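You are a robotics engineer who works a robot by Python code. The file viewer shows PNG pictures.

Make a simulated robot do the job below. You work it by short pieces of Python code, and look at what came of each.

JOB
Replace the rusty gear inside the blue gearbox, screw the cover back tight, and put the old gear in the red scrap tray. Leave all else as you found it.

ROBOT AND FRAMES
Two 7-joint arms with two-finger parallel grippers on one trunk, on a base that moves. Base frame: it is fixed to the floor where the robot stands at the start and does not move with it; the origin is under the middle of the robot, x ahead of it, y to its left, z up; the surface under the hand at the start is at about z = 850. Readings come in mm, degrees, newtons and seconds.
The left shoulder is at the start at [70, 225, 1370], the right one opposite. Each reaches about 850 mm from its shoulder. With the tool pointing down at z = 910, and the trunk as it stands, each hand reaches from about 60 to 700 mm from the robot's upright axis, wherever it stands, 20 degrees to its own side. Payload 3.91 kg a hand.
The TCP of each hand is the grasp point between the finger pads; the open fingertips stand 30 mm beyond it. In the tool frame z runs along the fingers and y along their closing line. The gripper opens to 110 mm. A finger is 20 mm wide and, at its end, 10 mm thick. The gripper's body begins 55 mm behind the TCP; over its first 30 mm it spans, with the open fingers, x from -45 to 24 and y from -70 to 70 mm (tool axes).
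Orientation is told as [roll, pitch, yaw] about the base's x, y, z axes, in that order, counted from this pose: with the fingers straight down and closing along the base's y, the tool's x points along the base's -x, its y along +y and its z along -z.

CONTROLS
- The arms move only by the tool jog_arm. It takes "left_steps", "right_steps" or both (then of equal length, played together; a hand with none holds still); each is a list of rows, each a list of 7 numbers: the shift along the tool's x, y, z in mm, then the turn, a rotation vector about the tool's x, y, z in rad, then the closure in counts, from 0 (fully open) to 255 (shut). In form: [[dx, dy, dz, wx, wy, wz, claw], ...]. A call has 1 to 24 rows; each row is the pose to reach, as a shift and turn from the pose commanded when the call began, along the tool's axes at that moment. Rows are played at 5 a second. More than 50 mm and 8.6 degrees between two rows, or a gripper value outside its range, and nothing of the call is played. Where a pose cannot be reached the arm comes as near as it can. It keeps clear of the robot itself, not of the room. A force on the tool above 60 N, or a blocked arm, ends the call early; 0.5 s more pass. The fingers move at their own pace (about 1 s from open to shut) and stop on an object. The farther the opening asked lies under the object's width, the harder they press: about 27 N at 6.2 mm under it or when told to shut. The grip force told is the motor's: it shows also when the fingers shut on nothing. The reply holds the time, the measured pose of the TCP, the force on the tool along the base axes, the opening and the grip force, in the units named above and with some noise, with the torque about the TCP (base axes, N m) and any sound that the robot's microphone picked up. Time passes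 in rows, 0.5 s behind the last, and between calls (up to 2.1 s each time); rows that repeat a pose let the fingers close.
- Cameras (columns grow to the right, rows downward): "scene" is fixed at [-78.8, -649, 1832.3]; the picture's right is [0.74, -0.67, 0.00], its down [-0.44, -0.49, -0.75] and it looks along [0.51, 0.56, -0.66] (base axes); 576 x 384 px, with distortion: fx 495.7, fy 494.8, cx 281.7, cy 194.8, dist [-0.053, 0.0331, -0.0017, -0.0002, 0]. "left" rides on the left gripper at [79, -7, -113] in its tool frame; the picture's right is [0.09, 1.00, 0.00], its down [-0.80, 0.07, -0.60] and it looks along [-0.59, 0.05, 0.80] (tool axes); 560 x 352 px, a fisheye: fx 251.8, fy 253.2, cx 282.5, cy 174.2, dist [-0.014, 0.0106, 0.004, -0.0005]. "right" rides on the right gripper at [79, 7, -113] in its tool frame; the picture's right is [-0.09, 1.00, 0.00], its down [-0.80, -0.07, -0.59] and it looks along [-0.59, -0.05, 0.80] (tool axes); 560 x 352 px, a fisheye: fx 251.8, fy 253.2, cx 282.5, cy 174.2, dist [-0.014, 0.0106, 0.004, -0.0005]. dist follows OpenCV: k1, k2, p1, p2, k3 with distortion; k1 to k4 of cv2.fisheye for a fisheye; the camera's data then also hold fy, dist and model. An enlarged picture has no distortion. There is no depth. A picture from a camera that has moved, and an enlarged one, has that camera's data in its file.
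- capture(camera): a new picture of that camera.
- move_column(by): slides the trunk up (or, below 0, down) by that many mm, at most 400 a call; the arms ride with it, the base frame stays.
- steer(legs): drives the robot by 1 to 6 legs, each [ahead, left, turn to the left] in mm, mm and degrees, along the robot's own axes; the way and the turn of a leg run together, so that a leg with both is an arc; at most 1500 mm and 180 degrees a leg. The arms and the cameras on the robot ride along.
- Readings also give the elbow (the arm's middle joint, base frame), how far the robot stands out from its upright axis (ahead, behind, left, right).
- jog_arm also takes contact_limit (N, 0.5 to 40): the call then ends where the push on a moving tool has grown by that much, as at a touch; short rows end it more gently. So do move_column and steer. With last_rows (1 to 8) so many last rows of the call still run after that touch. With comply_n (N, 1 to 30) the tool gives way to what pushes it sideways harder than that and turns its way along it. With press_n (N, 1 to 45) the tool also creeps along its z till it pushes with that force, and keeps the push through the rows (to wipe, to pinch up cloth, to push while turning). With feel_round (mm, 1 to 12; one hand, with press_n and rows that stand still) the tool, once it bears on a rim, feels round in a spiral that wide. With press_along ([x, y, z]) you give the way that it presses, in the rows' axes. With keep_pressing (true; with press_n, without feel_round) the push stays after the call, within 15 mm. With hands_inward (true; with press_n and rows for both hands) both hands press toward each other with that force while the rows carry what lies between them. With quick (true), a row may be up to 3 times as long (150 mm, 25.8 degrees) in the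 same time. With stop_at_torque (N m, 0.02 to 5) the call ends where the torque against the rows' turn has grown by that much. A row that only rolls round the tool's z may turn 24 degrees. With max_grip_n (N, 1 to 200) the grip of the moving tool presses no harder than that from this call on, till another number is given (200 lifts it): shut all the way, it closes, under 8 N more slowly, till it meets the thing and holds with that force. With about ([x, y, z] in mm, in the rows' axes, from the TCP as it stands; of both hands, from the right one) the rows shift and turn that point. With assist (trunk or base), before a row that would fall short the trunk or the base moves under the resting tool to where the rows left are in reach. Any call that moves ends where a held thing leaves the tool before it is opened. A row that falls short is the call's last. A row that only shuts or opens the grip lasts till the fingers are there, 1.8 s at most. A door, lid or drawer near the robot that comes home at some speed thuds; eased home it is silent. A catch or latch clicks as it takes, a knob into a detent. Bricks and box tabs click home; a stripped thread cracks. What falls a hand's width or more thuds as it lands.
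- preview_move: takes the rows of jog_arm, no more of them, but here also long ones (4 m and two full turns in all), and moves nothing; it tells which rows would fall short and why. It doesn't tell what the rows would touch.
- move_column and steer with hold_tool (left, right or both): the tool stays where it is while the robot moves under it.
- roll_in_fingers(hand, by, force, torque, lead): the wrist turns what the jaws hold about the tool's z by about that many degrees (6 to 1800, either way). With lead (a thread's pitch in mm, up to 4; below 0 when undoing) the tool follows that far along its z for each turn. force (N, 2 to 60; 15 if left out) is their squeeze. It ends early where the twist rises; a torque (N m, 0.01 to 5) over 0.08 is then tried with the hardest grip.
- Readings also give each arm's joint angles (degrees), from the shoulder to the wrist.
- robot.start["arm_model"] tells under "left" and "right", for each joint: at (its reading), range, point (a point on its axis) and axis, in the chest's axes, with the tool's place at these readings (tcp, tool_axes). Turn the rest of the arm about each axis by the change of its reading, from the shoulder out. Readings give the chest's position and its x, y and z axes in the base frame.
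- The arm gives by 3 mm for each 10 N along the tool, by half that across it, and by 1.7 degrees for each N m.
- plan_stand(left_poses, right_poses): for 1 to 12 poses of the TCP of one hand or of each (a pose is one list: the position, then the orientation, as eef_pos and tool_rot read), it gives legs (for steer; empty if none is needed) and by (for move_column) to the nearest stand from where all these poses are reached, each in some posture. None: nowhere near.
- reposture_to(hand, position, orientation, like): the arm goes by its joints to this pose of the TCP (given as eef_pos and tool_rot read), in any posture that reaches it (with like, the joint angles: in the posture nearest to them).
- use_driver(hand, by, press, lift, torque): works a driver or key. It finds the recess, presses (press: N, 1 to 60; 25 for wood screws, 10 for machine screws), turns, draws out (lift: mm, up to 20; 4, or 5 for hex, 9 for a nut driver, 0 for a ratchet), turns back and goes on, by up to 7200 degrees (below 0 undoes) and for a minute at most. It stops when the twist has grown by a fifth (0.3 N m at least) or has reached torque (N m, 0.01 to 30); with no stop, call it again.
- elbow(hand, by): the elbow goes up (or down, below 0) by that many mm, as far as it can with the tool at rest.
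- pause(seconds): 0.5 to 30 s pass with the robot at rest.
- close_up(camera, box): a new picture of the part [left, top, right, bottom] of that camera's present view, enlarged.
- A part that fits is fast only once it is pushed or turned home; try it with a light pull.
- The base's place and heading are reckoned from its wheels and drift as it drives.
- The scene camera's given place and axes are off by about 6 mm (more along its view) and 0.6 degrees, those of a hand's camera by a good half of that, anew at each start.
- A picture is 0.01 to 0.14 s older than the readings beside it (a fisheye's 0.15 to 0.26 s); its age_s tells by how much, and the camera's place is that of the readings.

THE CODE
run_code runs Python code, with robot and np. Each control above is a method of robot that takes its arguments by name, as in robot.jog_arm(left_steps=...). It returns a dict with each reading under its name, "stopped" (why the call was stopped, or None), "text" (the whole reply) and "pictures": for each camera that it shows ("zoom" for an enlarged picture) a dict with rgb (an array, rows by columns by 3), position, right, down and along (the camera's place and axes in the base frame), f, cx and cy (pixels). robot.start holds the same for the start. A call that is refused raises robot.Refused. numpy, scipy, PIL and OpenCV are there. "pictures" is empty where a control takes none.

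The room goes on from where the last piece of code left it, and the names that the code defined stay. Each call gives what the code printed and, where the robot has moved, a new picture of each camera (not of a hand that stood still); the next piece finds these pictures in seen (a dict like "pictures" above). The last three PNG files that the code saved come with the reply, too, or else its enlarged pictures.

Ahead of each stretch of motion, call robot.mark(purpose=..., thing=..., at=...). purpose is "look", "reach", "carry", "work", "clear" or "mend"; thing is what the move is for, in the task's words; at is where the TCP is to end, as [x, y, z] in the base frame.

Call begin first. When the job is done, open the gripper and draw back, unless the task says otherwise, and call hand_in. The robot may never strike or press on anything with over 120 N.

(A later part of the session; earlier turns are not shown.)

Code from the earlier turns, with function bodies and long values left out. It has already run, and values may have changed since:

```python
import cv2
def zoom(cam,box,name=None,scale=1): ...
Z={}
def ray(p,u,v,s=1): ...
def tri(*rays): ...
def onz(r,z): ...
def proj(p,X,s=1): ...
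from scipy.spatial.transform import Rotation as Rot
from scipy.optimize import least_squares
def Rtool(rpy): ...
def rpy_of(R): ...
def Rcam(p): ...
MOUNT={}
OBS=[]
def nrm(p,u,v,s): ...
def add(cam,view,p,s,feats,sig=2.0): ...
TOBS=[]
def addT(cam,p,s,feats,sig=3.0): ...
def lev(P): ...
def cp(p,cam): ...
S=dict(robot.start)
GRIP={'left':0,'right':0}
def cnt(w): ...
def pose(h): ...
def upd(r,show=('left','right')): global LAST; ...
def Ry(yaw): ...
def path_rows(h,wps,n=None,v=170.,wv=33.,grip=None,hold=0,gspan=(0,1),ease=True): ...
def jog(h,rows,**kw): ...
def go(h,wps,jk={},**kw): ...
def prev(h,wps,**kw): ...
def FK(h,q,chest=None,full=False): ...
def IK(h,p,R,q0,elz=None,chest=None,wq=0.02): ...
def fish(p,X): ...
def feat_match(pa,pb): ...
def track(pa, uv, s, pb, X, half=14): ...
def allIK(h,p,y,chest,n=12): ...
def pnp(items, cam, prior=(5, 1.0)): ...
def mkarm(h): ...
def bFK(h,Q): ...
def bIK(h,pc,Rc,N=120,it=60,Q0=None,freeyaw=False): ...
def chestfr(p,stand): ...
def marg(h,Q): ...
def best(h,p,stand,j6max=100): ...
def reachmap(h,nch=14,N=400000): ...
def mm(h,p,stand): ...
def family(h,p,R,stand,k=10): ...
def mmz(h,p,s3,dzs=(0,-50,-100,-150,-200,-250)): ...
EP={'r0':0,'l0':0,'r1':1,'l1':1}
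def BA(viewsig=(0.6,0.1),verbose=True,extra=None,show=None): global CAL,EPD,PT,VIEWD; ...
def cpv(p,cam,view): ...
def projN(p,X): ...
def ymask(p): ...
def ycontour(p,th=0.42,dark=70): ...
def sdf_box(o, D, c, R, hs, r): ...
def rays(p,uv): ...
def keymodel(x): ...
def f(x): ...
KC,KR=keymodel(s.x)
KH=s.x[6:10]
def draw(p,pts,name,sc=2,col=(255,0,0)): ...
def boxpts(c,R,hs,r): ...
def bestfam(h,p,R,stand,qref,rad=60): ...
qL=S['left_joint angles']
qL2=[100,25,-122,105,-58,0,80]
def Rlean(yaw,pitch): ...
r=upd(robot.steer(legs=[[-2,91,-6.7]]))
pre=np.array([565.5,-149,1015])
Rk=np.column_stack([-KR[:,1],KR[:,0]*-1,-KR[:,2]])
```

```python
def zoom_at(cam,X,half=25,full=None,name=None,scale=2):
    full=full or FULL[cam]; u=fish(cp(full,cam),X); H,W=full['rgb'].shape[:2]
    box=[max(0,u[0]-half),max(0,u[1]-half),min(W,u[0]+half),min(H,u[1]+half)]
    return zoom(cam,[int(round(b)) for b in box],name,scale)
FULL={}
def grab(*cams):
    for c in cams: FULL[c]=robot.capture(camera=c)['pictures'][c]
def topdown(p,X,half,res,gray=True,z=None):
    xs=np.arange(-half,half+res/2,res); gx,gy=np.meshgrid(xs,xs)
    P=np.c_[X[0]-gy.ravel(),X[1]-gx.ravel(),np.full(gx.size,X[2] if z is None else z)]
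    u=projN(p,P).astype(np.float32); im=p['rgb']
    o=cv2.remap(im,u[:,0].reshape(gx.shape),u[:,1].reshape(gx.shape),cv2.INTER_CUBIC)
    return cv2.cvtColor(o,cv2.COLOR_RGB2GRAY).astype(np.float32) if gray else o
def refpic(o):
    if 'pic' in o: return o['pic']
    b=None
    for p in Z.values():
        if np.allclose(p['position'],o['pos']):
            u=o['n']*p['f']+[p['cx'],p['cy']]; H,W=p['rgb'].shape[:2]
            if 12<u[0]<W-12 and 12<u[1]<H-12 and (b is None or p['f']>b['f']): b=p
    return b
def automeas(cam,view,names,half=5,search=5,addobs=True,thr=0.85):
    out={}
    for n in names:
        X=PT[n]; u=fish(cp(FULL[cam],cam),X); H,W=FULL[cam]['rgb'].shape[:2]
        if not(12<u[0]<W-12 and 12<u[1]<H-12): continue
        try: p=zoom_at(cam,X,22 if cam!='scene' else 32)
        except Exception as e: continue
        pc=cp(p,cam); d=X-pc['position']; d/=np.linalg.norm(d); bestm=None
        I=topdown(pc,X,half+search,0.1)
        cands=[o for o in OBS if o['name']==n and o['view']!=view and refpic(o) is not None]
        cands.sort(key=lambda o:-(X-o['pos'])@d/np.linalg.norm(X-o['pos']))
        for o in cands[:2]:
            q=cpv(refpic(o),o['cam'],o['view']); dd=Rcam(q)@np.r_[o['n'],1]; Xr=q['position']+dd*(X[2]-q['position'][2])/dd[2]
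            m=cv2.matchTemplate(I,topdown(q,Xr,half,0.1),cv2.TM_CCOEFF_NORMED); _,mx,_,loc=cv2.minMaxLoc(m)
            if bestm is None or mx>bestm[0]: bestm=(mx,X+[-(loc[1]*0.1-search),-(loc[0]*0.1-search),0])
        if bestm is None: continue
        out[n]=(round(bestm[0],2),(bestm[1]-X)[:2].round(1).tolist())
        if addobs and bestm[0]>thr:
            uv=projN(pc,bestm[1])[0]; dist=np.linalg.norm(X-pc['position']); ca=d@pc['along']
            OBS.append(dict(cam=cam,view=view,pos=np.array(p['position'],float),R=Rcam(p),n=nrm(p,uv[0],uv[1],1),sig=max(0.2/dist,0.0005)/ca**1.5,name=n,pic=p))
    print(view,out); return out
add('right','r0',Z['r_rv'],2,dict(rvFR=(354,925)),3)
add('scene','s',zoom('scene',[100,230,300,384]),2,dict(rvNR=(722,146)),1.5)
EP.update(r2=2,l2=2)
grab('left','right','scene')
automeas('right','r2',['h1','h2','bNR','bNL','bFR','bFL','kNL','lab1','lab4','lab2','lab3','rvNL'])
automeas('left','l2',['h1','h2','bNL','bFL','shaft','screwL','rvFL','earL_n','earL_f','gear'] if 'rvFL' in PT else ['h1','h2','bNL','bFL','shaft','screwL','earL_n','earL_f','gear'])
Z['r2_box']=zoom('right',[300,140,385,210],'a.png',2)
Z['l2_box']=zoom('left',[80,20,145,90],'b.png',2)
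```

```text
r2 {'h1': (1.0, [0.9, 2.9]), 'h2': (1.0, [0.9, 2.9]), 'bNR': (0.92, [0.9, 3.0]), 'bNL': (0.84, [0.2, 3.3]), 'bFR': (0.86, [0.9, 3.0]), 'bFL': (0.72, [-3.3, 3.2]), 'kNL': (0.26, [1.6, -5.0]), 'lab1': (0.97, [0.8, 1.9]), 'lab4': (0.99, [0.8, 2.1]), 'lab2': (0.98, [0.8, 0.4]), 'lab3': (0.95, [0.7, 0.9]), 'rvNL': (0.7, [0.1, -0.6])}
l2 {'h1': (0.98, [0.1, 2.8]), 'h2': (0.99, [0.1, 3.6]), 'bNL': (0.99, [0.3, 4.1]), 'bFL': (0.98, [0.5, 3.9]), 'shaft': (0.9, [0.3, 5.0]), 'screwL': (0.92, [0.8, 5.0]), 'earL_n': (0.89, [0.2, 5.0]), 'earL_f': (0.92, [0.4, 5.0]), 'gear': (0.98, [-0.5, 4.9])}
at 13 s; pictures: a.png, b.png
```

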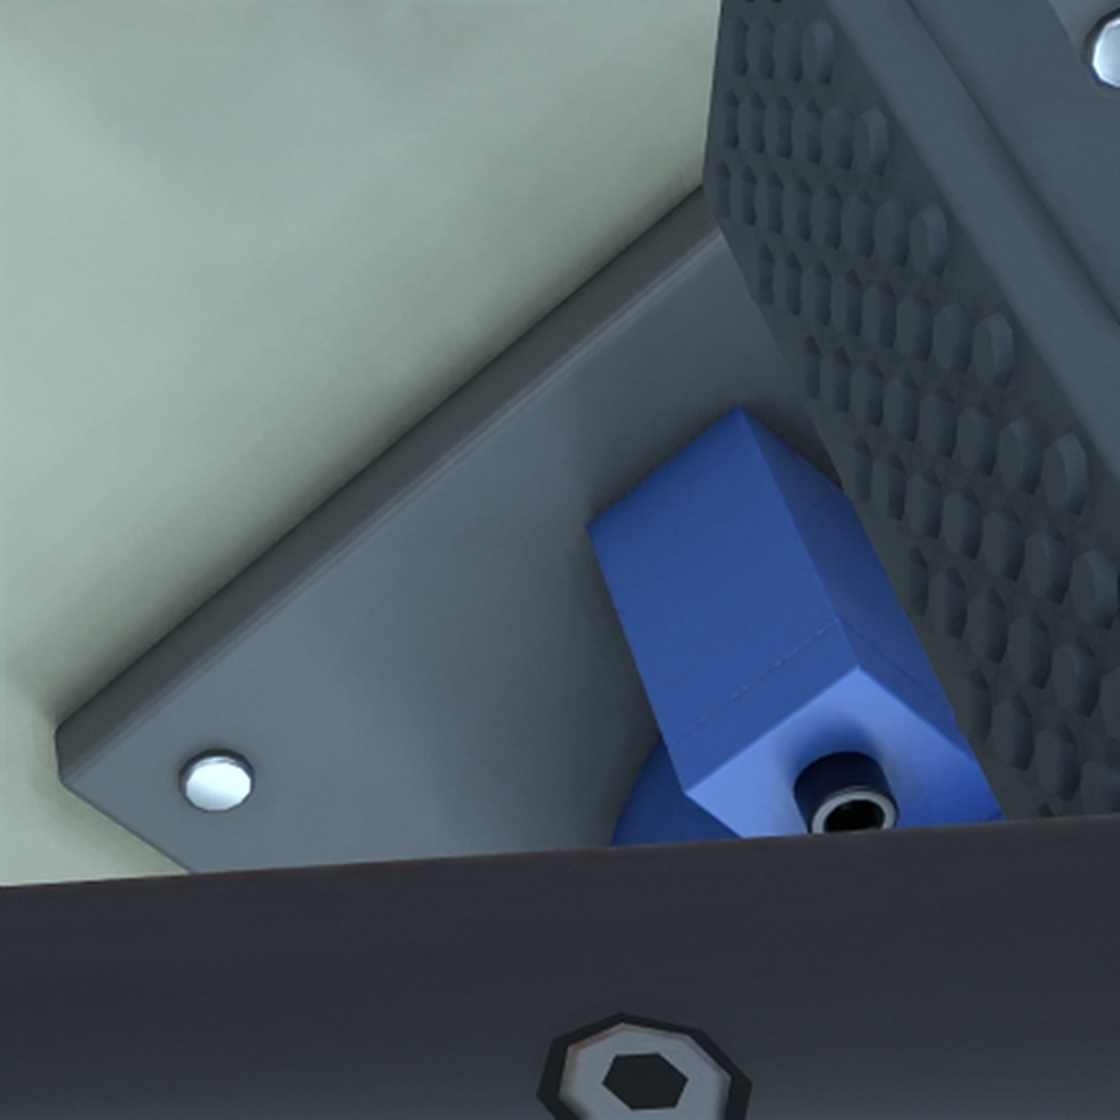

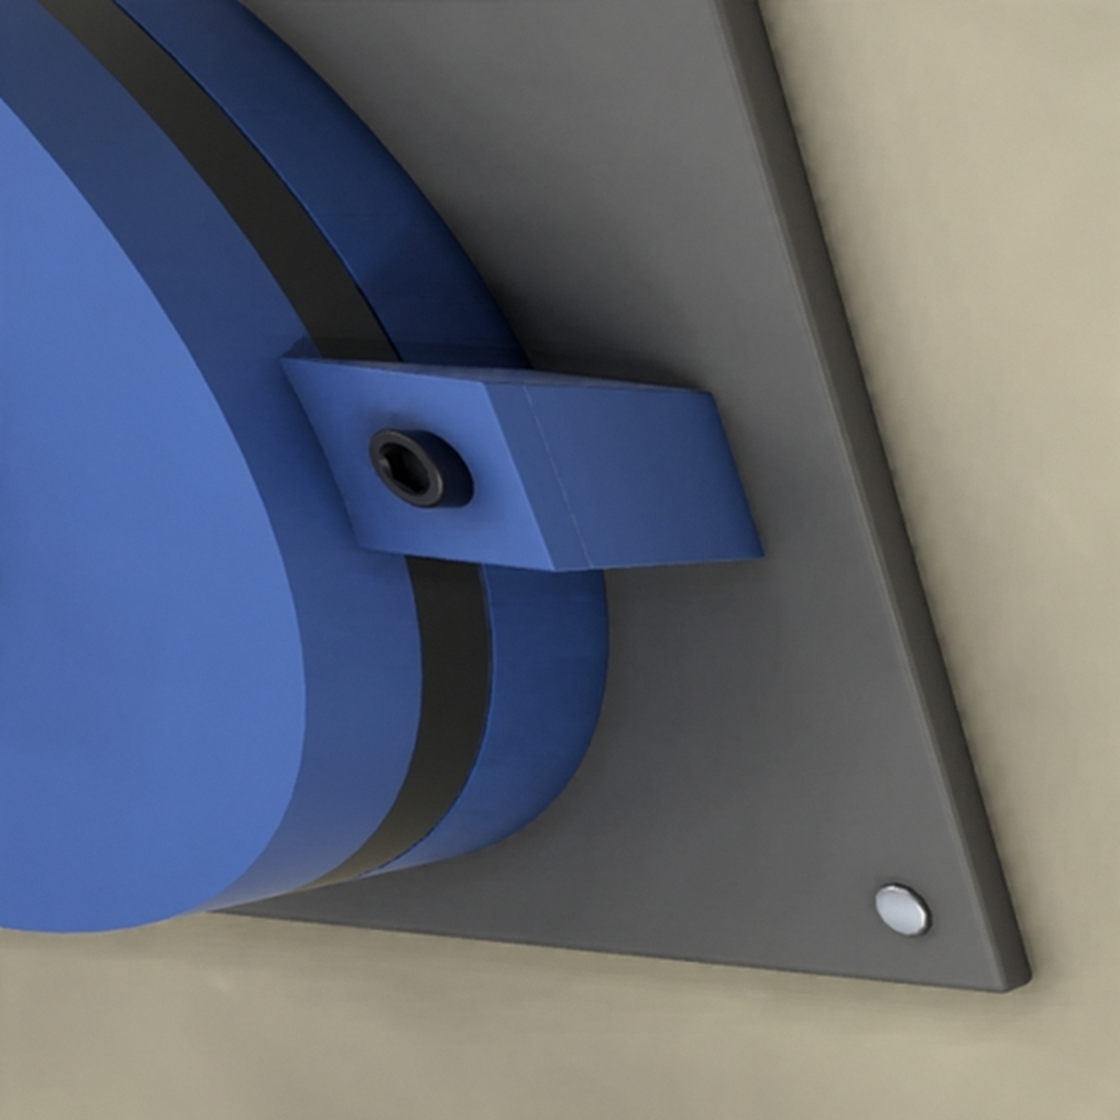

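```python
OBS[:]=[o for o in OBS if o['view']!='l2']
automeas('left','l2',['h1','h2','bNL','bFL','shaft','screwL','gear','rvNL','lab2','lab3'],search=9,thr=0.9)
add('left','l2',Z['l2_box'],2,dict(earL_n=(482,383),earL_f=(553,571),rvFL=(902,909)),2)
add('right','r2',Z['r2_box'],2,dict(earR_n=(858,665),earR_f=(686,793),rvFR=(217,781),screwR=(853,813)),2.5)
BA(extra=lev)
```

```text
l2 {'h1': (0.98, [0.1, 2.8]), 'h2': (0.99, [0.1, 3.6]), 'bNL': (0.99, [0.3, 4.1]), 'bFL': (0.98, [0.5, 3.9]), 'shaft': (0.92, [0.3, 5.2]), 'screwL': (0.94, [0.7, 5.2]), 'gear': (0.98, [-0.5, 4.9])}
cost 39.8 n 189
scene [-2.56 -0.02  4.18  0.44  0.26 -0.34] [3.44 3.7  2.54 0.16 0.15 0.1 ]
left [ 2.54 -2.3  -3.87  0.12  0.09  0.16] [0.21 0.46 1.09 0.14 0.07 0.05]
right [ 3.54  1.77 -0.1  -0.41  0.1  -0.1 ] [0.31 0.45 1.07 0.13 0.1  0.06]
tool [  9.68  30.02  55.34  22.87 -62.44  25.38  46.23  23.56   6.66 -86.29]
epochs [[-0.14  4.79 -0.06]
 [ 0.75  5.31 -0.06]]
l0 [-0.1  -0.13  0.21 -0.02 -0.05  0.  ]
l1 [ 0.15  0.65 -0.8   0.06  0.07  0.02]
l2 [-0.1  -0.52  0.37  0.08 -0.03  0.04]
r0 [ 0.1   0.2   0.04  0.03 -0.04 -0.03]
r1 [-0.14 -0.56  0.01 -0.05  0.01 -0.01]
r2 [ 0.1   0.33  0.05  0.15  0.06 -0.  ]
bFL [607.8   4.  861.2] [1.  0.7 1.2]
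bFR [595.3 -89.9 861.2] [1.  0.7 1.2]
bNL [568.7   9.4 861.1] [1.  0.7 1.2]
bNR [556.4 -84.4 861.1] [1.  0.7 1.2]
bNRb [556.5 -84.5 849.7] [2.  1.3 3.3]
earL_f [513.9 274.1 910.7] [0.9 0.6 1.1]
earL_n [490.6 277.1 910.6] [0.9 0.6 1.1]
earR_f [488.1  76.2 910.7] [0.9 0.6 1.1]
earR_n [464.8  78.9 910.7] [0.8 0.6 1.1]
gear [781.8 186.7 878. ] [1.1 0.8 1.5]
h1 [579.2 -62.8 861.2] [1.  0.7 1.2]
h2 [585.  -18.1 861.2] [1.  0.7 1.2]
kNL [ 549.8 -125.3  899.9] [1.  0.8 1.3]
kNLb [ 550.8 -125.1  850.7] [1.6 1.  2.6]
kNR [ 545.4 -163.9  899.9] [1.  0.8 1.3]
khole [ 567.5 -147.2  899.9] [1.1 0.8 1.3]
lab1 [399.  127.7 860.9] [0.9 0.7 1.1]
lab2 [414.6 246.9 860.9] [0.9 0.7 1.1]
lab3 [425.2 245.7 860.9] [0.9 0.7 1.1]
lab4 [409.8 126.5 860.9] [0.9 0.7 1.1]
rvFL [572.1 271.5 862.1] [1.  0.8 1.2]
rvFR [545.2  63.1 862.1] [1.  0.7 1.2]
rvNL [433.5 289.8 862.1] [0.9 0.7 1.2]
rvNR [406.   81.2 862.1] [0.9 0.7 1.2]
screwL [500.7 263.7 916.6] [0.8 0.6 1.1]
screwR [477.6  88.7 916.6] [0.8 0.7 1.1]
shaft [488.7 176.1 952.2] [0.8 0.7 1.1]
[('Tright', 'ff_p', array([-0.2, -2.4]))]
at 13 s; pictures: 083_zoom.png, 084_zoom.png, 085_zoom.png
```

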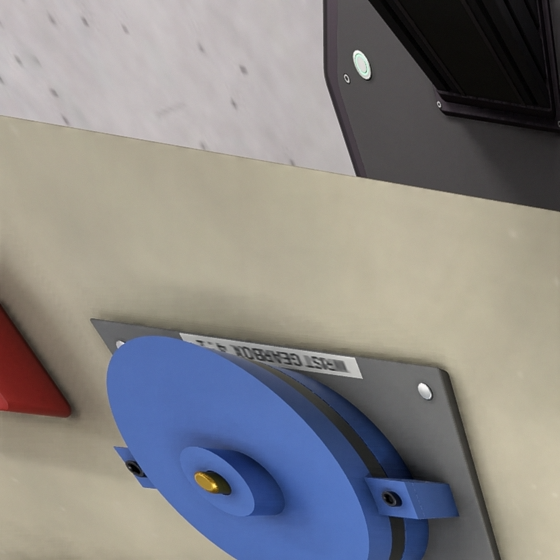

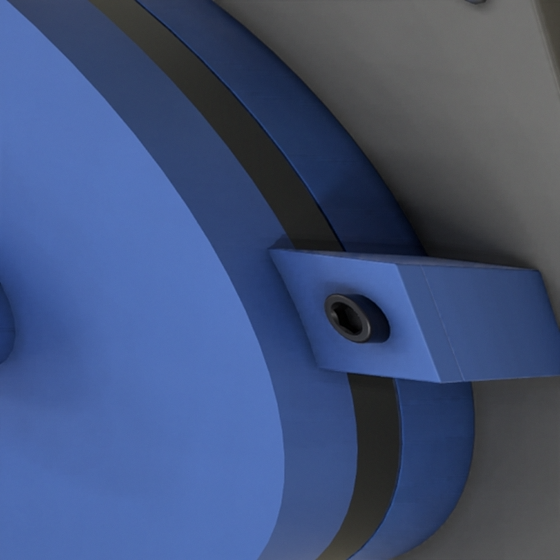

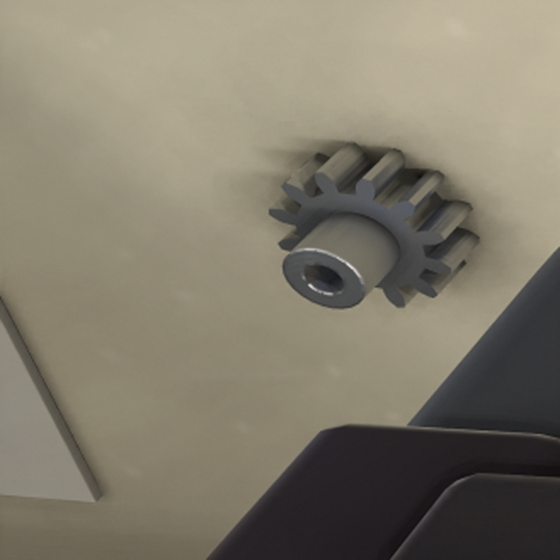

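```python
KC2=KC+PT['khole']-np.array([566.86,-151.67,899.68]); print(KC2)
Rk=Rtool([-1.1,0,0]); Rk=Rot.from_rotvec(np.radians(-1.1)*KR[:,0]).as_matrix()@Rot.from_rotvec(np.radians(-0.8)*KR[:,1]).as_matrix()@Ry(83)
print(-Rk[:,2],rpy_of(Rk))
GRIP['right']=cnt(103)
wps=[(KC2+[-22,9,72],76),(KC2+[0,0,45],Rk),(KC2,Rk)]
rows=path_rows('right',wps,grip=cnt(40),gspan=(0,0.55),v=140,hold=1)
r=robot.preview_move(right_steps=rows); print(len(rows),r['text'])
if 'every row' in r['text']:
    robot.mark(purpose='reach',thing='hex key',at=KC2.round(0).tolist())
    jog('right',rows)
    grab('right','scene')
    Z['r3']=zoom_at('right',KC2,75,name='a.png'); Z['s3']=zoom_at('scene',KC2+[0,0,-20],40,name='b.png')
```

```text
[ 566.20545367 -144.48587685  960.94697526]
[-0.01149762  0.02076424  0.99971829] [-0.79933062  1.10039182 82.97597387]
12 every row is in reach
t 16.0 stopped None
  right [567.4, -145.9, 959.5] [-0.8, 0.9, 82.8] F [0.1, 0.0, -0.1] T [0.0, -0.03, 0.03] w 40.3 g 0.2 q [95.5, 40.0, -126.5, 86.7, -57.2, 4.7, 47.6]
   right joints allow a turn about the tool's z of [130.0, -230.0]
   stops so far 1
at 16 s; pictures: scene, right, left, a.png, b.png
```

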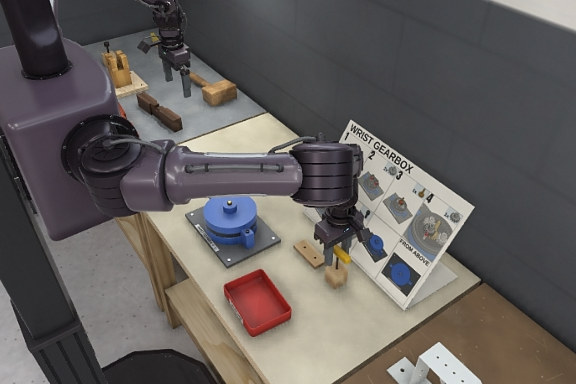

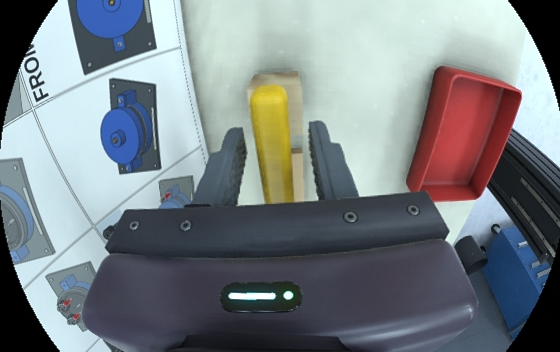

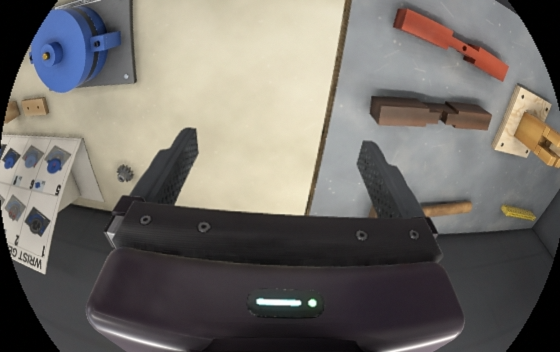

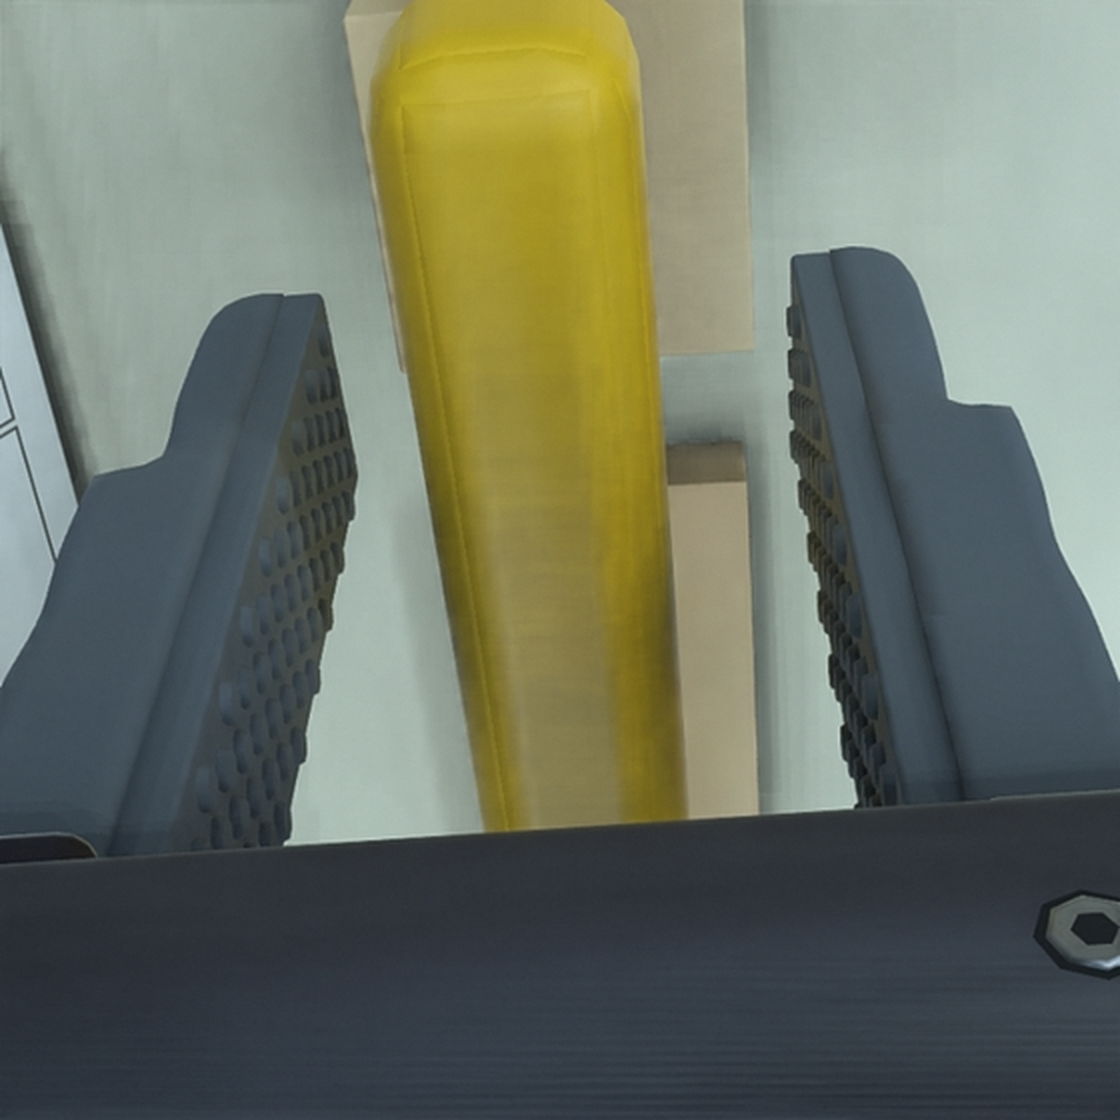

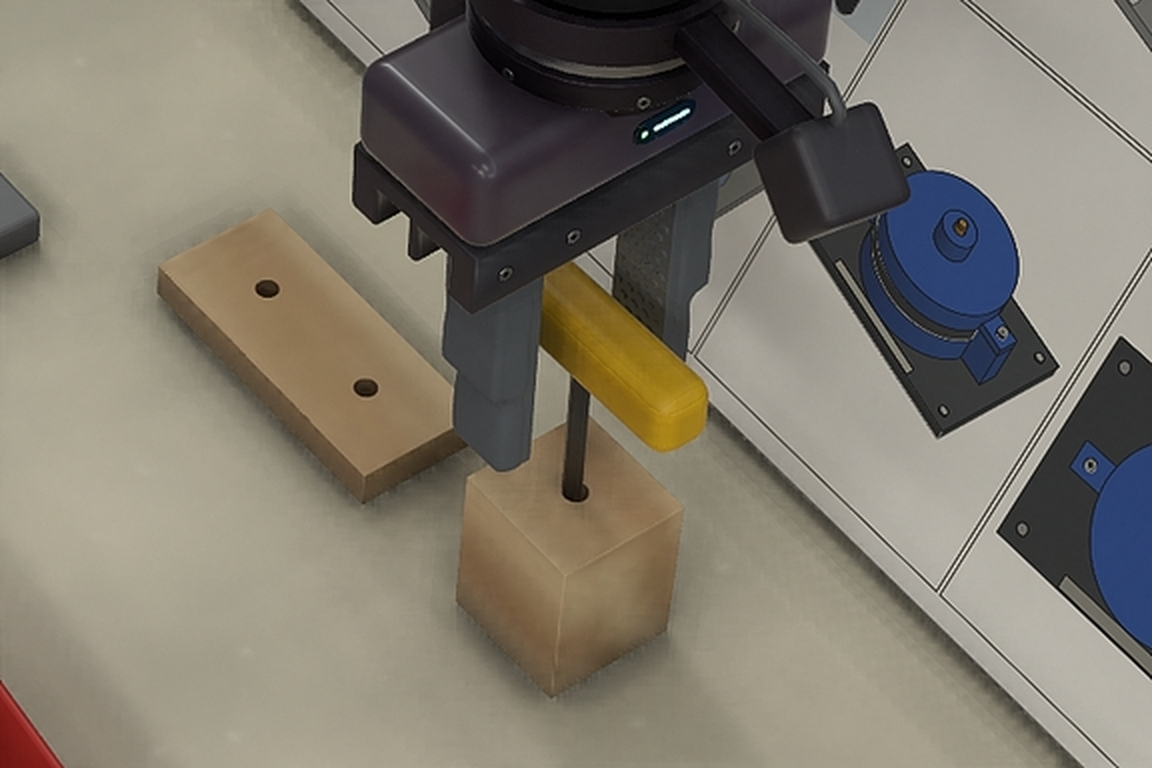

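```python
def toolcam(p,h):
    # the picture's camera, placed in the tool frame
    pos,R=MOUNT[h]; q=dict(p); q['position']=pos.copy(); q['right'],q['down'],q['along']=R.T; return cp(q,h)
def tool_from_cam(p,h):
    pos,R=MOUNT[h]; Rt=Rcam(p)@R.T; return p['position']-Rt@pos,Rt
def log(h):
    p=FULL[h]; P,Rt=tool_from_cam(p,h); Pf,Rf=FK(h,S[h+'_joint angles'])
    print(h,'read',S[h+'_eef_pos'],S[h+'_tool_rot'],'| cam',P.round(1),rpy_of(Rt).round(2),'| fk',Pf.round(1),rpy_of(Rf).round(2))
log('right')
def handle_fit(show='a.png'):
    p=zoom('right',[200,60,350,210]); pt=toolcam(p,'right'); cc=ycontour(p,0.5)[::6]
    return p,pt,cc
p,pt,cc=handle_fit()
cc=cc[cc[:,1]<330]
def f(x):
    R=Rot.from_euler('zxy',[90+x[3],x[4],x[5]],degrees=True).as_matrix()
    return np.r_[sdf_box(pt['position'],rays(pt,cc),x[:3],R,KH[:3]+[0,0,0],KH[3])/0.3,(x[2]+1)/0.7,x[4]/1,x[5]/0.5]
s=least_squares(f,np.zeros(6),loss='soft_l1'); print(s.x.round(2),np.sqrt(np.mean(s.fun**2)))
R=Rot.from_euler('zxy',[90+s.x[3],s.x[4],s.x[5]],degrees=True).as_matrix()
u=projN(pt,boxpts(s.x[:3],R,KH[:3],KH[3])); hull=cv2.convexHull(u.astype(np.float32))[:,0]
hp=np.vstack([np.linspace(a,b,max(2,int(np.linalg.norm(a-b)/3))) for a,b in zip(hull,np.roll(hull,1,0))])
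draw(p,np.vstack([hp,projN(pt,[[9.7,20.5,30],[9.7,-20.5,30],[-9.7,20.5,30],[-9.7,-20.5,30]])]),'a.png')
s3=cp(Z['s3'],'scene'); print('scene body screws',)
for uv,Pt in (((505,273),(22.9,46.3,-62.4)),((573,236),(22.9,25.4,-62.4)),((734,147),(22.9,-25.4,-62.4))):
    for nm,(P,Rt) in (('read',pose('right')),('cam',tool_from_cam(FULL['right'],'right'))):
        print(nm,(proj(s3,P+Rt@Pt,2)-uv).round(1),end=' ')
    print()
print(proj(s3,PT['khole'],2)-[575,493],proj(s3,PT['h1'],2)-[365,387],s3['f'])
```

```text
right read [567.4, -145.9, 959.5] [-0.8, 0.9, 82.8] | cam [ 566.5 -146.4  962.4] [-0.92  0.95 82.78] | fk [ 562.2 -146.4  962.1] [-0.97  0.73 82.88]
[ 3.46  0.74 -1.04 -0.73  1.1   0.08] 5.326758102869777
scene body screws
read [12.7 19.8] cam [12.  14.6] 
read [13.4 18.9] cam [12.9 13.6] 
read [14.9 18.4] cam [14.8 12.7] 
[ 0.03520484 -0.54822192] [1.62666403 1.59936375] 2357.4
at 16 s; pictures: a.png
```

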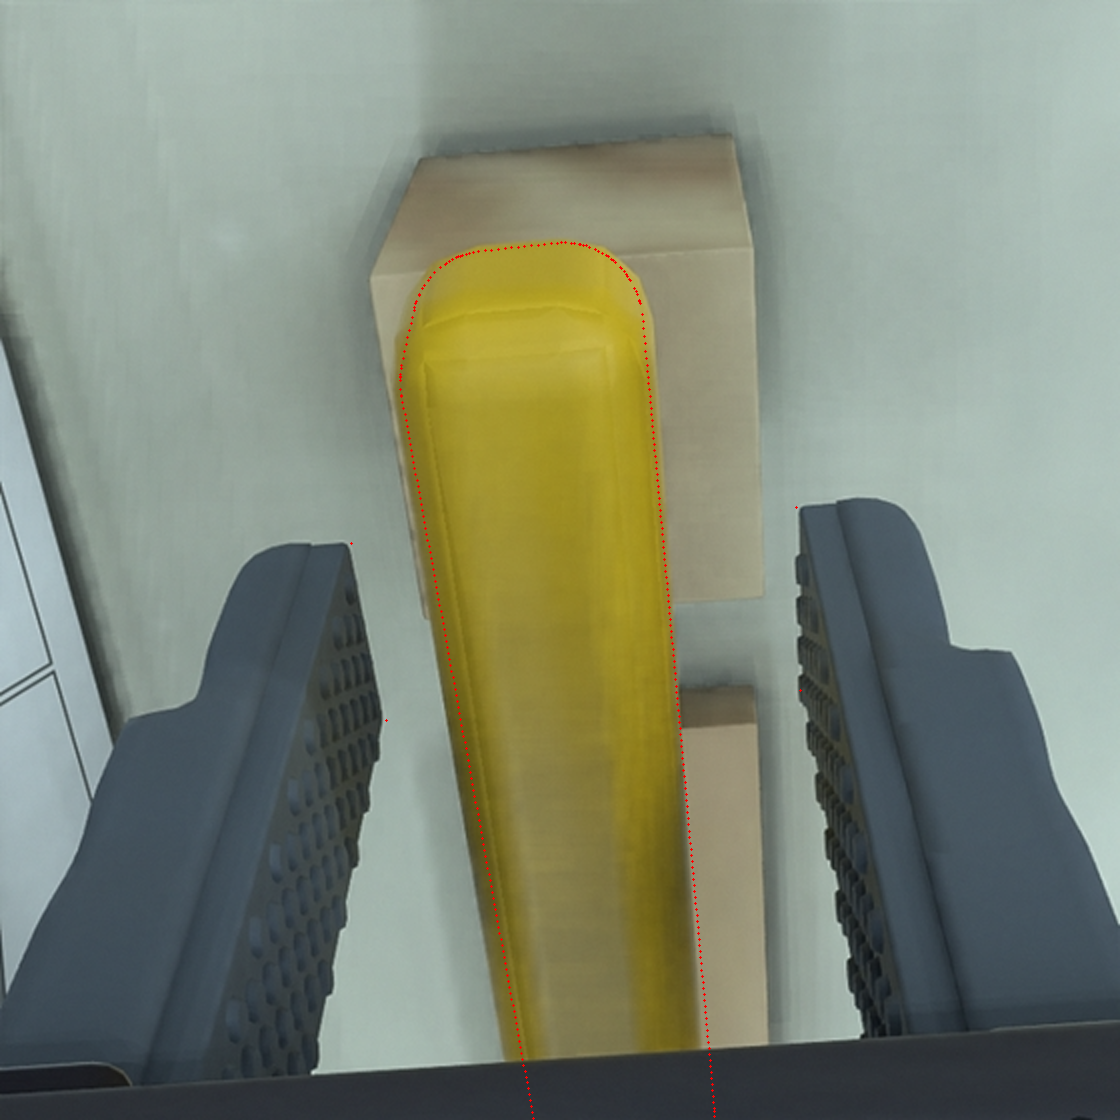

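```python
pc=cp(p,'right')
for n,uv in dict(kNR=(752,248),kNL=(764,595),bNR=(757,723)).items():
    print(n,onz(ray(pc,*uv,2),PT[n][2])-PT[n])
print('width',np.linalg.norm(onz(ray(pc,371,275,2),899.9)-onz(ray(pc,752,248,2),899.9)),np.linalg.norm(onz(ray(pc,764,595,2),899.9)-onz(ray(pc,752,248,2),899.9)))
print(onz(ray(pc,733,135,2),850),PT['kNR'])
print(S['robot x, y, heading'],S['chest position'],S['chest axes'],S['left_eef_pos'])
grab('left'); log('left')
automeas('left','l3',['h1','h2','bNL','bFL','shaft','screwL','gear','rvFL'],search=9,addobs=False)
automeas('right','r3',['h1','h2','bNR','kNL','kNR'],search=9,addobs=False)
automeas('scene','s3',['h1','h2','bNR','kNL','kNR','rvNR','rvNL','screwL','screwR'],search=9,addobs=False)
for o in OBS:
    if o['view']=='l2': print(o['pos']);break
print(FULL['left']['position'])
Z['r3']=p
```

```text
kNR [ 0.06592552 -4.22550971  0.03041423]
kNL [ 0.75256184 -3.77517802 -0.00780613]
bNR [-0.34541715 -4.1121371  -0.04640132]
width 39.27301872787472 39.33204800159788
[ 545.5 -167.7  850. ] [ 545.43407448 -163.87449029  899.86958577]
[83.9, 174.4, -6.3] [92.1, 174.4, 1367.0] [[0.9933, -0.1151, -0.0042], [0.1151, 0.9934, -0.0006], [0.0043, 0.0001, 1.0]] [590.4, 534.7, 1135.7]
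left read [590.4, 534.7, 1135.7] [-0.1, 0.1, -6.6] | cam [ 589.8  536.5 1137.4] [-0.27  0.11 -6.67] | fk [ 584.5  534.8 1138.5] [ 0.07 -0.   -6.65]
l3 {'h1': (1.0, [0.7, -7.8]), 'h2': (1.0, [0.6, -7.4]), 'bNL': (0.99, [0.6, -7.0]), 'bFL': (0.99, [1.0, -7.2]), 'shaft': (0.96, [0.3, -7.2]), 'screwL': (0.99, [0.7, -6.7]), 'gear': (1.0, [1.7, -7.0]), 'rvFL': (0.99, [1.0, -6.1])}
r3 {'h1': (0.47, [-4.7, 0.7]), 'h2': (0.41, [3.8, 7.6]), 'bNR': (0.74, [3.1, -3.9]), 'kNL': (0.59, [8.8, 4.6]), 'kNR': (0.55, [7.3, -7.9])}
s3 {'h1': (0.99, [0.3, 0.6]), 'h2': (0.99, [0.1, 0.5]), 'bNR': (0.98, [-0.3, -0.1]), 'kNL': (0.92, [-0.3, -0.4]), 'kNR': (0.59, [-8.7, -6.7]), 'rvNR': (0.78, [-0.1, -0.2]), 'rvNL': (0.98, [-0.2, -0.2]), 'screwL': (0.46, [6.5, 6.4]), 'screwR': (0.88, [-0.5, -0.1])}
[ 510.5  540.8 1246.5]
[ 511.6  537.8 1249.1]
at 16 s; pictures: 114_zoom.png, 115_zoom.png, 116_zoom.png
```

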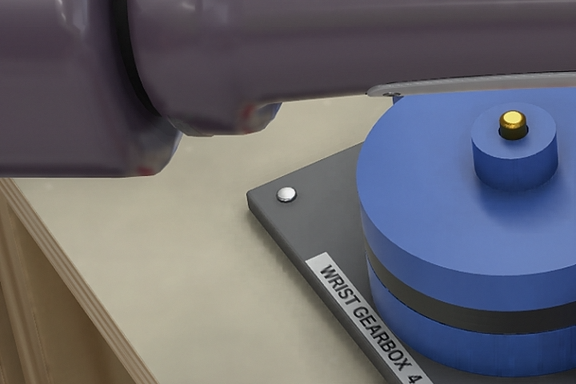

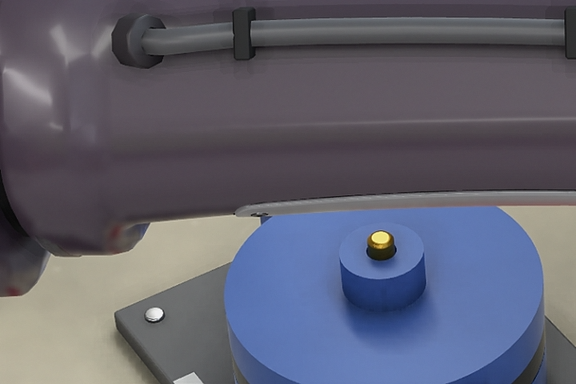

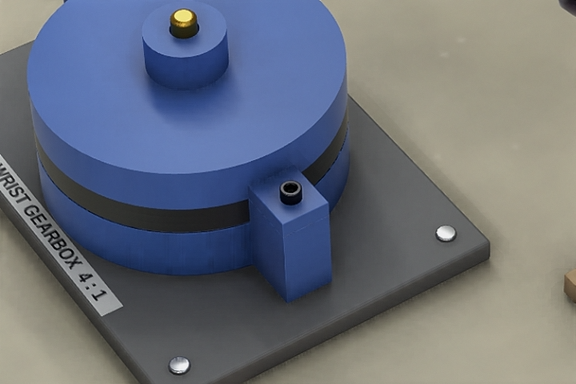

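```python
robot.mark(purpose='reach',thing='hex key',at=[566,-148,960])
jog('right',[[2.3,0.4,0,0,0,0,cnt(28)],[2.3,0.4,0,0,0,0,255],[2.3,0.4,0,0,0,0,255],[2.3,0.4,0,0,0,0,255]])
grab('right','left','scene'); log('right'); log('left'); print(S['chest position'],S['chest axes'])
OBS[:]=[o for o in OBS if o['view'] not in('l2','r2')]
for k in ('l2','r2'): EP.pop(k)
EP.update(l4=2,r4=2)
automeas('left','l4',['h1','h2','bNL','bFL','shaft','screwL','gear','earL_n','earL_f'],search=9,thr=0.9)
Z['r4']=zoom('right',[200,60,350,210],'a.png',2)
Z['s4']=zoom_at('scene',KC2+[0,0,-20],40,name='b.png')
```

```text
t 17.3 stopped None
  right [566.4, -147.8, 961.0] [-0.7, 0.9, 82.8] F [0.0, -0.6, 0.4] T [0.0, 0.03, 0.0] w 17.0 g 27.3 q [95.6, 40.2, -126.6, 86.7, -57.3, 4.8, 47.5]
   left_mean force [-0.12, -0.07, -0.19]
   right_mean force [-0.2, 0.12, -0.14]
   right joints allow a turn about the tool's z of [130.0, -230.0]
   stops so far 1
right read [566.4, -147.8, 961.0] [-0.7, 0.9, 82.8] | cam [ 565.2 -146.7  962.7] [-0.8   0.96 82.81] | fk [ 561.5 -148.4  962.4] [-0.87  0.8  82.77]
left read [590.3, 534.7, 1135.7] [-0.1, 0.1, -6.6] | cam [ 589.8  536.5 1137.4] [-0.27  0.11 -6.67] | fk [ 584.4  534.8 1138.5] [ 0.07 -0.   -6.65]
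[92.0, 174.4, 1367.0] [[0.9933, -0.1151, -0.0042], [0.1151, 0.9934, -0.0006], [0.0042, 0.0001, 1.0]]
l4 {'h1': (0.98, [0.6, -7.9]), 'h2': (0.99, [0.4, -7.4]), 'bNL': (0.98, [0.4, -7.1]), 'bFL': (0.97, [0.8, -7.3]), 'shaft': (0.86, [0.0, -7.2]), 'screwL': (0.94, [0.5, -6.7]), 'gear': (0.98, [1.6, -7.0]), 'earL_n': (0.91, [0.1, -6.1]), 'earL_f': (0.93, [0.4, -6.3])}
at 17 s; pictures: scene, right, a.png, b.png
```

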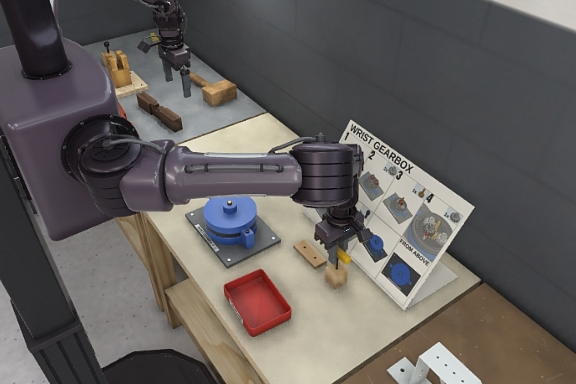

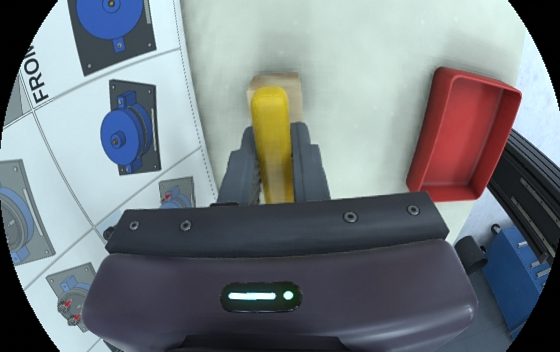

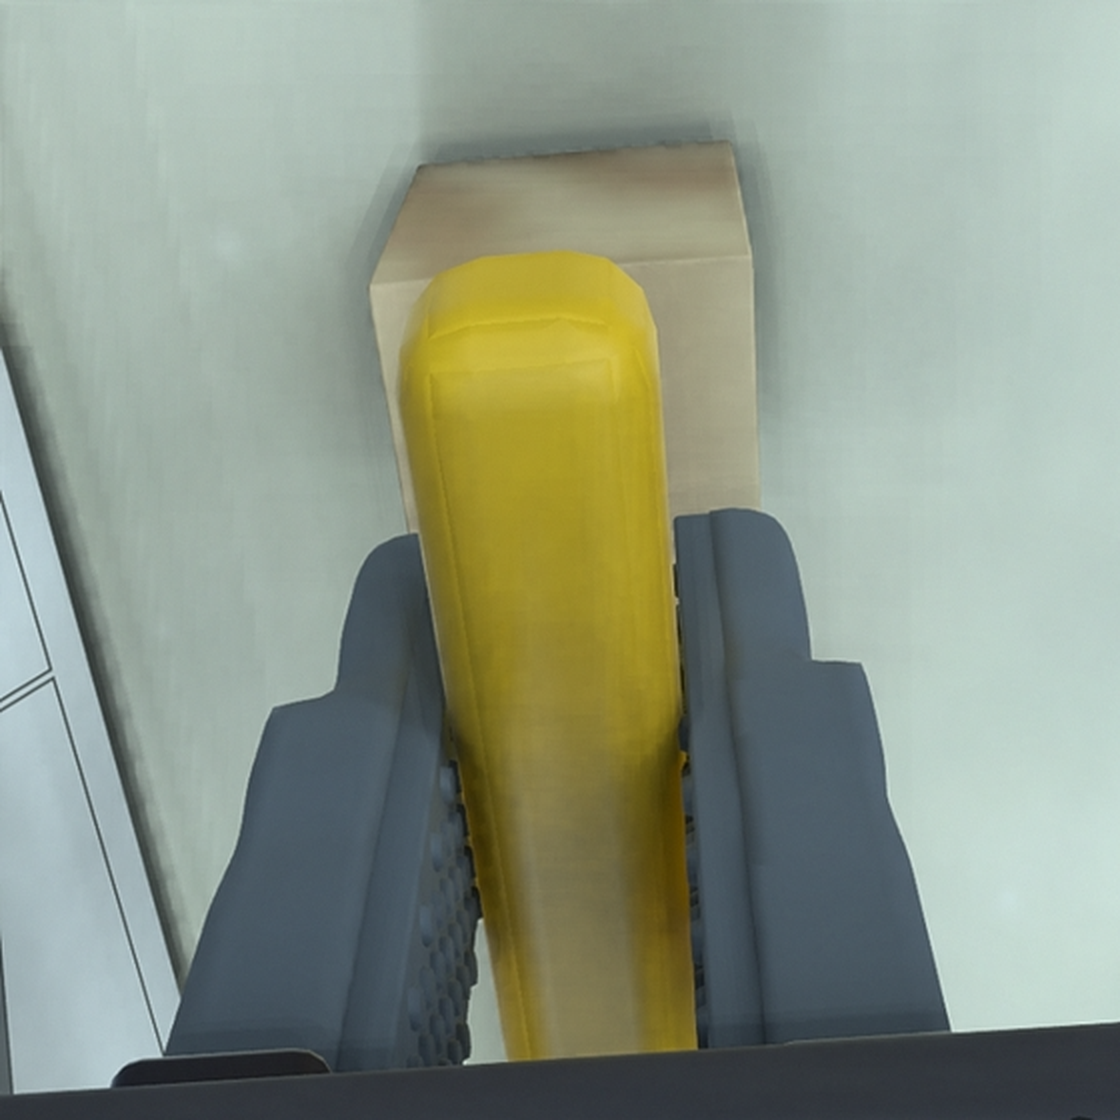

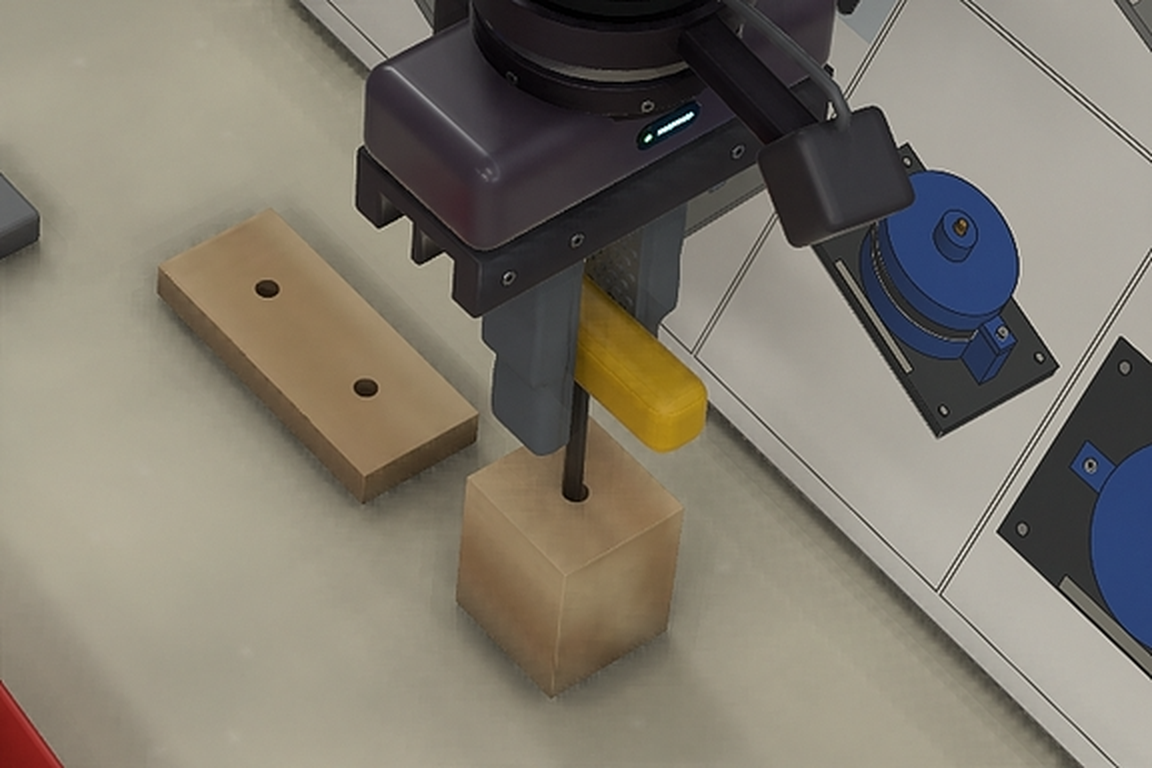

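```python
sp,cp_=0.595,np.sqrt(1-0.595**2); c5,s5=np.cos(np.radians(5)),np.sin(np.radians(5))
for h,sg in (('left',1),('right',-1)):
    rt=np.array([sg*s5,c5,0]); al=np.array([-sp*c5,sg*sp*s5,cp_]); dn=np.cross(al,rt)
    print(h,np.degrees(Rot.from_matrix(np.column_stack([rt,dn,al])@MOUNT[h][1].T).as_rotvec()).round(2))
    MOUNT[h]=(np.array([79,-7.*sg,-112.8]),np.column_stack([rt,dn,al]))
def fused(pos,R,h,P,rpy,w=0.65):
    Rt=Rtool(rpy); p2=np.array(P)+Rt@MOUNT[h][0]; R2=Rt@MOUNT[h][1]
    return pos*(1-w)+p2*w, Rot.from_rotvec(Rot.from_matrix(R2@R.T).as_rotvec()*0.5).as_matrix()@R
RD={'r0':('right',[443.7,5.7,1009.8],[-0.1,0.2,0]),'l0':('left',[457.35,418.6,1136.15],[-0.1,0.1,-0.1]),'l1':('left',[541.3,500.6,1136.6],[-0.1,0.1,-0.2]),'r1':('right',[448.7,-141.8,1050.4],[0.1,0.2,44.7]),'l4':('left',[590.35,534.7,1135.7],[-0.1,0.1,-6.6]),'r4':('right',S['right_eef_pos'],S['right_tool_rot'])}
add('right','r4',Z['r4'],2,dict(kNR=(751,257),kFR=(370,285),kNRb=(731,141)),3)
add('scene','s',Z['s4'],2,dict(kNRb=(553,697),kNR=(566,576),kFR=(683,508),kNL=(467,478)),2)
for o in OBS:
    if 'pic' not in o: o['pic']=refpic(o)
def fixpic(p,h,P,rpy):
    if p is None or p.get('fixed'): return p
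    pos,R=fused(np.array(p['position'],float),Rcam(p),h,P,rpy); p['position']=pos; p['right'],p['down'],p['along']=R.T; p['fixed']=True; return p
for o in OBS:
    if o['view'] in RD:
        o['pos'],o['R']=fused(o['pos'],o['R'],*RD[o['view']]); fixpic(o['pic'],*RD[o['view']])
_zoom=zoom
def zoom(cam,box,name=None,scale=1):
    p=dict(_zoom(cam,box,name,scale))
    return p if cam=='scene' else fixpic(p,cam,S[cam+'_eef_pos'],S[cam+'_tool_rot'])
def grab(*cams):
    for c in cams:
        p=dict(robot.capture(camera=c)['pictures'][c]); FULL[c]=p if c=='scene' else fixpic(p,c,S[c+'_eef_pos'],S[c+'_tool_rot'])
TOBS+= []
BA(viewsig=(0.6,0.08),extra=lev)
```

```text
left [ 0.15 -0.04  0.11]
right [0.12 0.07 0.  ]
cost 30.0 n 172
scene [ 0.93 -0.4   3.    0.3   0.26 -0.18] [3.51 3.85 2.61 0.17 0.15 0.11]
left [ 1.15 -1.71 -2.93  0.36  0.26  0.18] [0.21 0.48 1.1  0.14 0.07 0.05]
right [ 3.06  1.33  0.87 -0.25  0.17 -0.06] [0.33 0.49 1.07 0.15 0.1  0.06]
tool [  9.7   30.01  55.54  22.51 -62.79  25.51  46.47  23.16   6.73 -86.78]
epochs [[ 0.65 -0.37 -0.1 ]
 [ 0.75 -0.2  -0.05]]
l0 [-0.05 -0.5   0.2   0.   -0.02  0.02]
l1 [ 0.28  0.15 -0.36  0.02  0.02  0.04]
l4 [-0.18  0.1   0.03  0.01  0.01 -0.04]
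r0 [ 0.06  0.5  -0.06  0.05  0.   -0.02]
r1 [-0.27 -0.15  0.22  0.02  0.01  0.02]
r4 [ 0.14 -0.09 -0.04 -0.01 -0.01 -0.  ]
bFL [607.3  -1.  860.6] [0.7 0.7 1.2]
bFR [594.9 -94.8 860.7] [0.7 0.7 1.2]
bNL [568.3   4.3 860.6] [0.7 0.7 1.2]
bNR [556.1 -89.3 860.6] [0.7 0.7 1.2]
bNRb [555.9 -89.6 849.7] [1.8 1.3 3.2]
earL_f [513.8 268.4 910.9] [0.7 0.6 1. ]
earL_n [490.5 271.4 910.9] [0.7 0.6 1. ]
earR_f [488.1  71.1 910.9] [0.7 0.7 1. ]
earR_n [464.8  73.7 910.9] [0.7 0.7 1. ]
gear [781.5 181.  877.2] [0.9 0.8 1.5]
h1 [578.8 -67.7 860.7] [0.7 0.7 1.2]
h2 [584.5 -23.1 860.7] [0.7 0.7 1.2]
kFR [ 584.1 -174.1  899.3] [0.7 0.7 1.2]
kNL [ 549.7 -130.1  899.3] [0.7 0.7 1.2]
kNLb [ 550.3 -130.   850.5] [1.4 1.  2.5]
kNR [ 545.2 -168.7  899.3] [0.7 0.7 1.2]
kNRb [ 545.2 -169.2  850.9] [0.8 0.8 1.7]
khole [ 567.2 -151.9  899.3] [0.7 0.7 1.2]
lab1 [398.9 122.6 861.5] [0.8 0.8 1. ]
lab2 [414.4 241.5 861.5] [0.8 0.7 1. ]
lab3 [425.1 240.1 861.5] [0.8 0.7 1. ]
lab4 [409.6 121.2 861.5] [0.8 0.8 1. ]
rvNL [433.4 284.2 862.8] [0.8 0.7 1.1]
rvNR [405.9  76.1 862.8] [0.8 0.8 1.1]
screwL [500.7 258.  917. ] [0.7 0.7 1. ]
screwR [477.9  83.4 917. ] [0.8 0.8 1. ]
shaft [488.8 170.6 952.4] [0.7 0.7 1. ]
[('Tright', 'ff_p', array([-0. , -2.2]))]
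at 17 s; pictures: none, as the robot has not moved
```

```python
P,Rt=pose('right'); KEYHOME=(P.copy(),Rt.copy())
up=np.array([0,0,1.]); sR=PT['screwR'].copy(); sL=PT['screwL'].copy()
wps=[(P+[-0.3,0.3,30],Rt),(P+[-0.6,0.6,62],Rt),(P+[-12,30,84],83),((sR[0]+6,sR[1]-18,1046),83),((sR[0],sR[1],1036),83)]
rows=path_rows('right',wps,v=150,hold=1)
r=robot.preview_move(right_steps=rows); print(len(rows),r['text']); print(np.round(rows,1)[:7])
if 'every row' in r['text']:
    robot.mark(purpose='carry',thing='hex key to the right cover screw',at=[478,83,1036])
    jog('right',rows)
    grab('right','left','scene'); log('right')
    Z['s5']=zoom_at('scene',sR+[0,0,25],30,name='a.png'); Z['l5']=zoom_at('left',sR+[0,0,15],12,name='b.png')
```

```text
14 every row is in reach
[[  0.1  -0.   -9.9   0.    0.    0.  255. ]
 [  0.2  -0.  -32.4   0.    0.    0.  255. ]
 [  0.5  -0.1 -60.9   0.    0.    0.  255. ]
 [-16.4   9.  -81.2  -0.   -0.   -0.  255. ]
 [-40.   21.7 -85.1  -0.   -0.   -0.  255. ]
 [-63.8  34.7 -85.9  -0.   -0.   -0.  255. ]
 [-88.9  48.5 -86.7  -0.   -0.   -0.  255. ]]
t 20.5 stopped None
  right [476.4, 82.7, 1034.5] [-0.2, 0.0, 83.2] F [0.1, -0.1, -0.2] T [0.01, -0.03, 0.03] w 17.0 g 26.9 q [97.4, 20.3, -112.1, 108.6, -69.3, 0.2, 87.1]
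   right joints allow a turn about the tool's z of [90.0, -270.0]
   stops so far 1
right read [476.4, 82.7, 1034.5] [-0.2, 0.0, 83.2] | cam [ 476.2   82.5 1034.4] [-0.16  0.06 83.21] | fk [ 470.9   82.3 1035.8] [-0.26 -0.05 83.33]
at 20 s; pictures: scene, right, a.png, b.png
```

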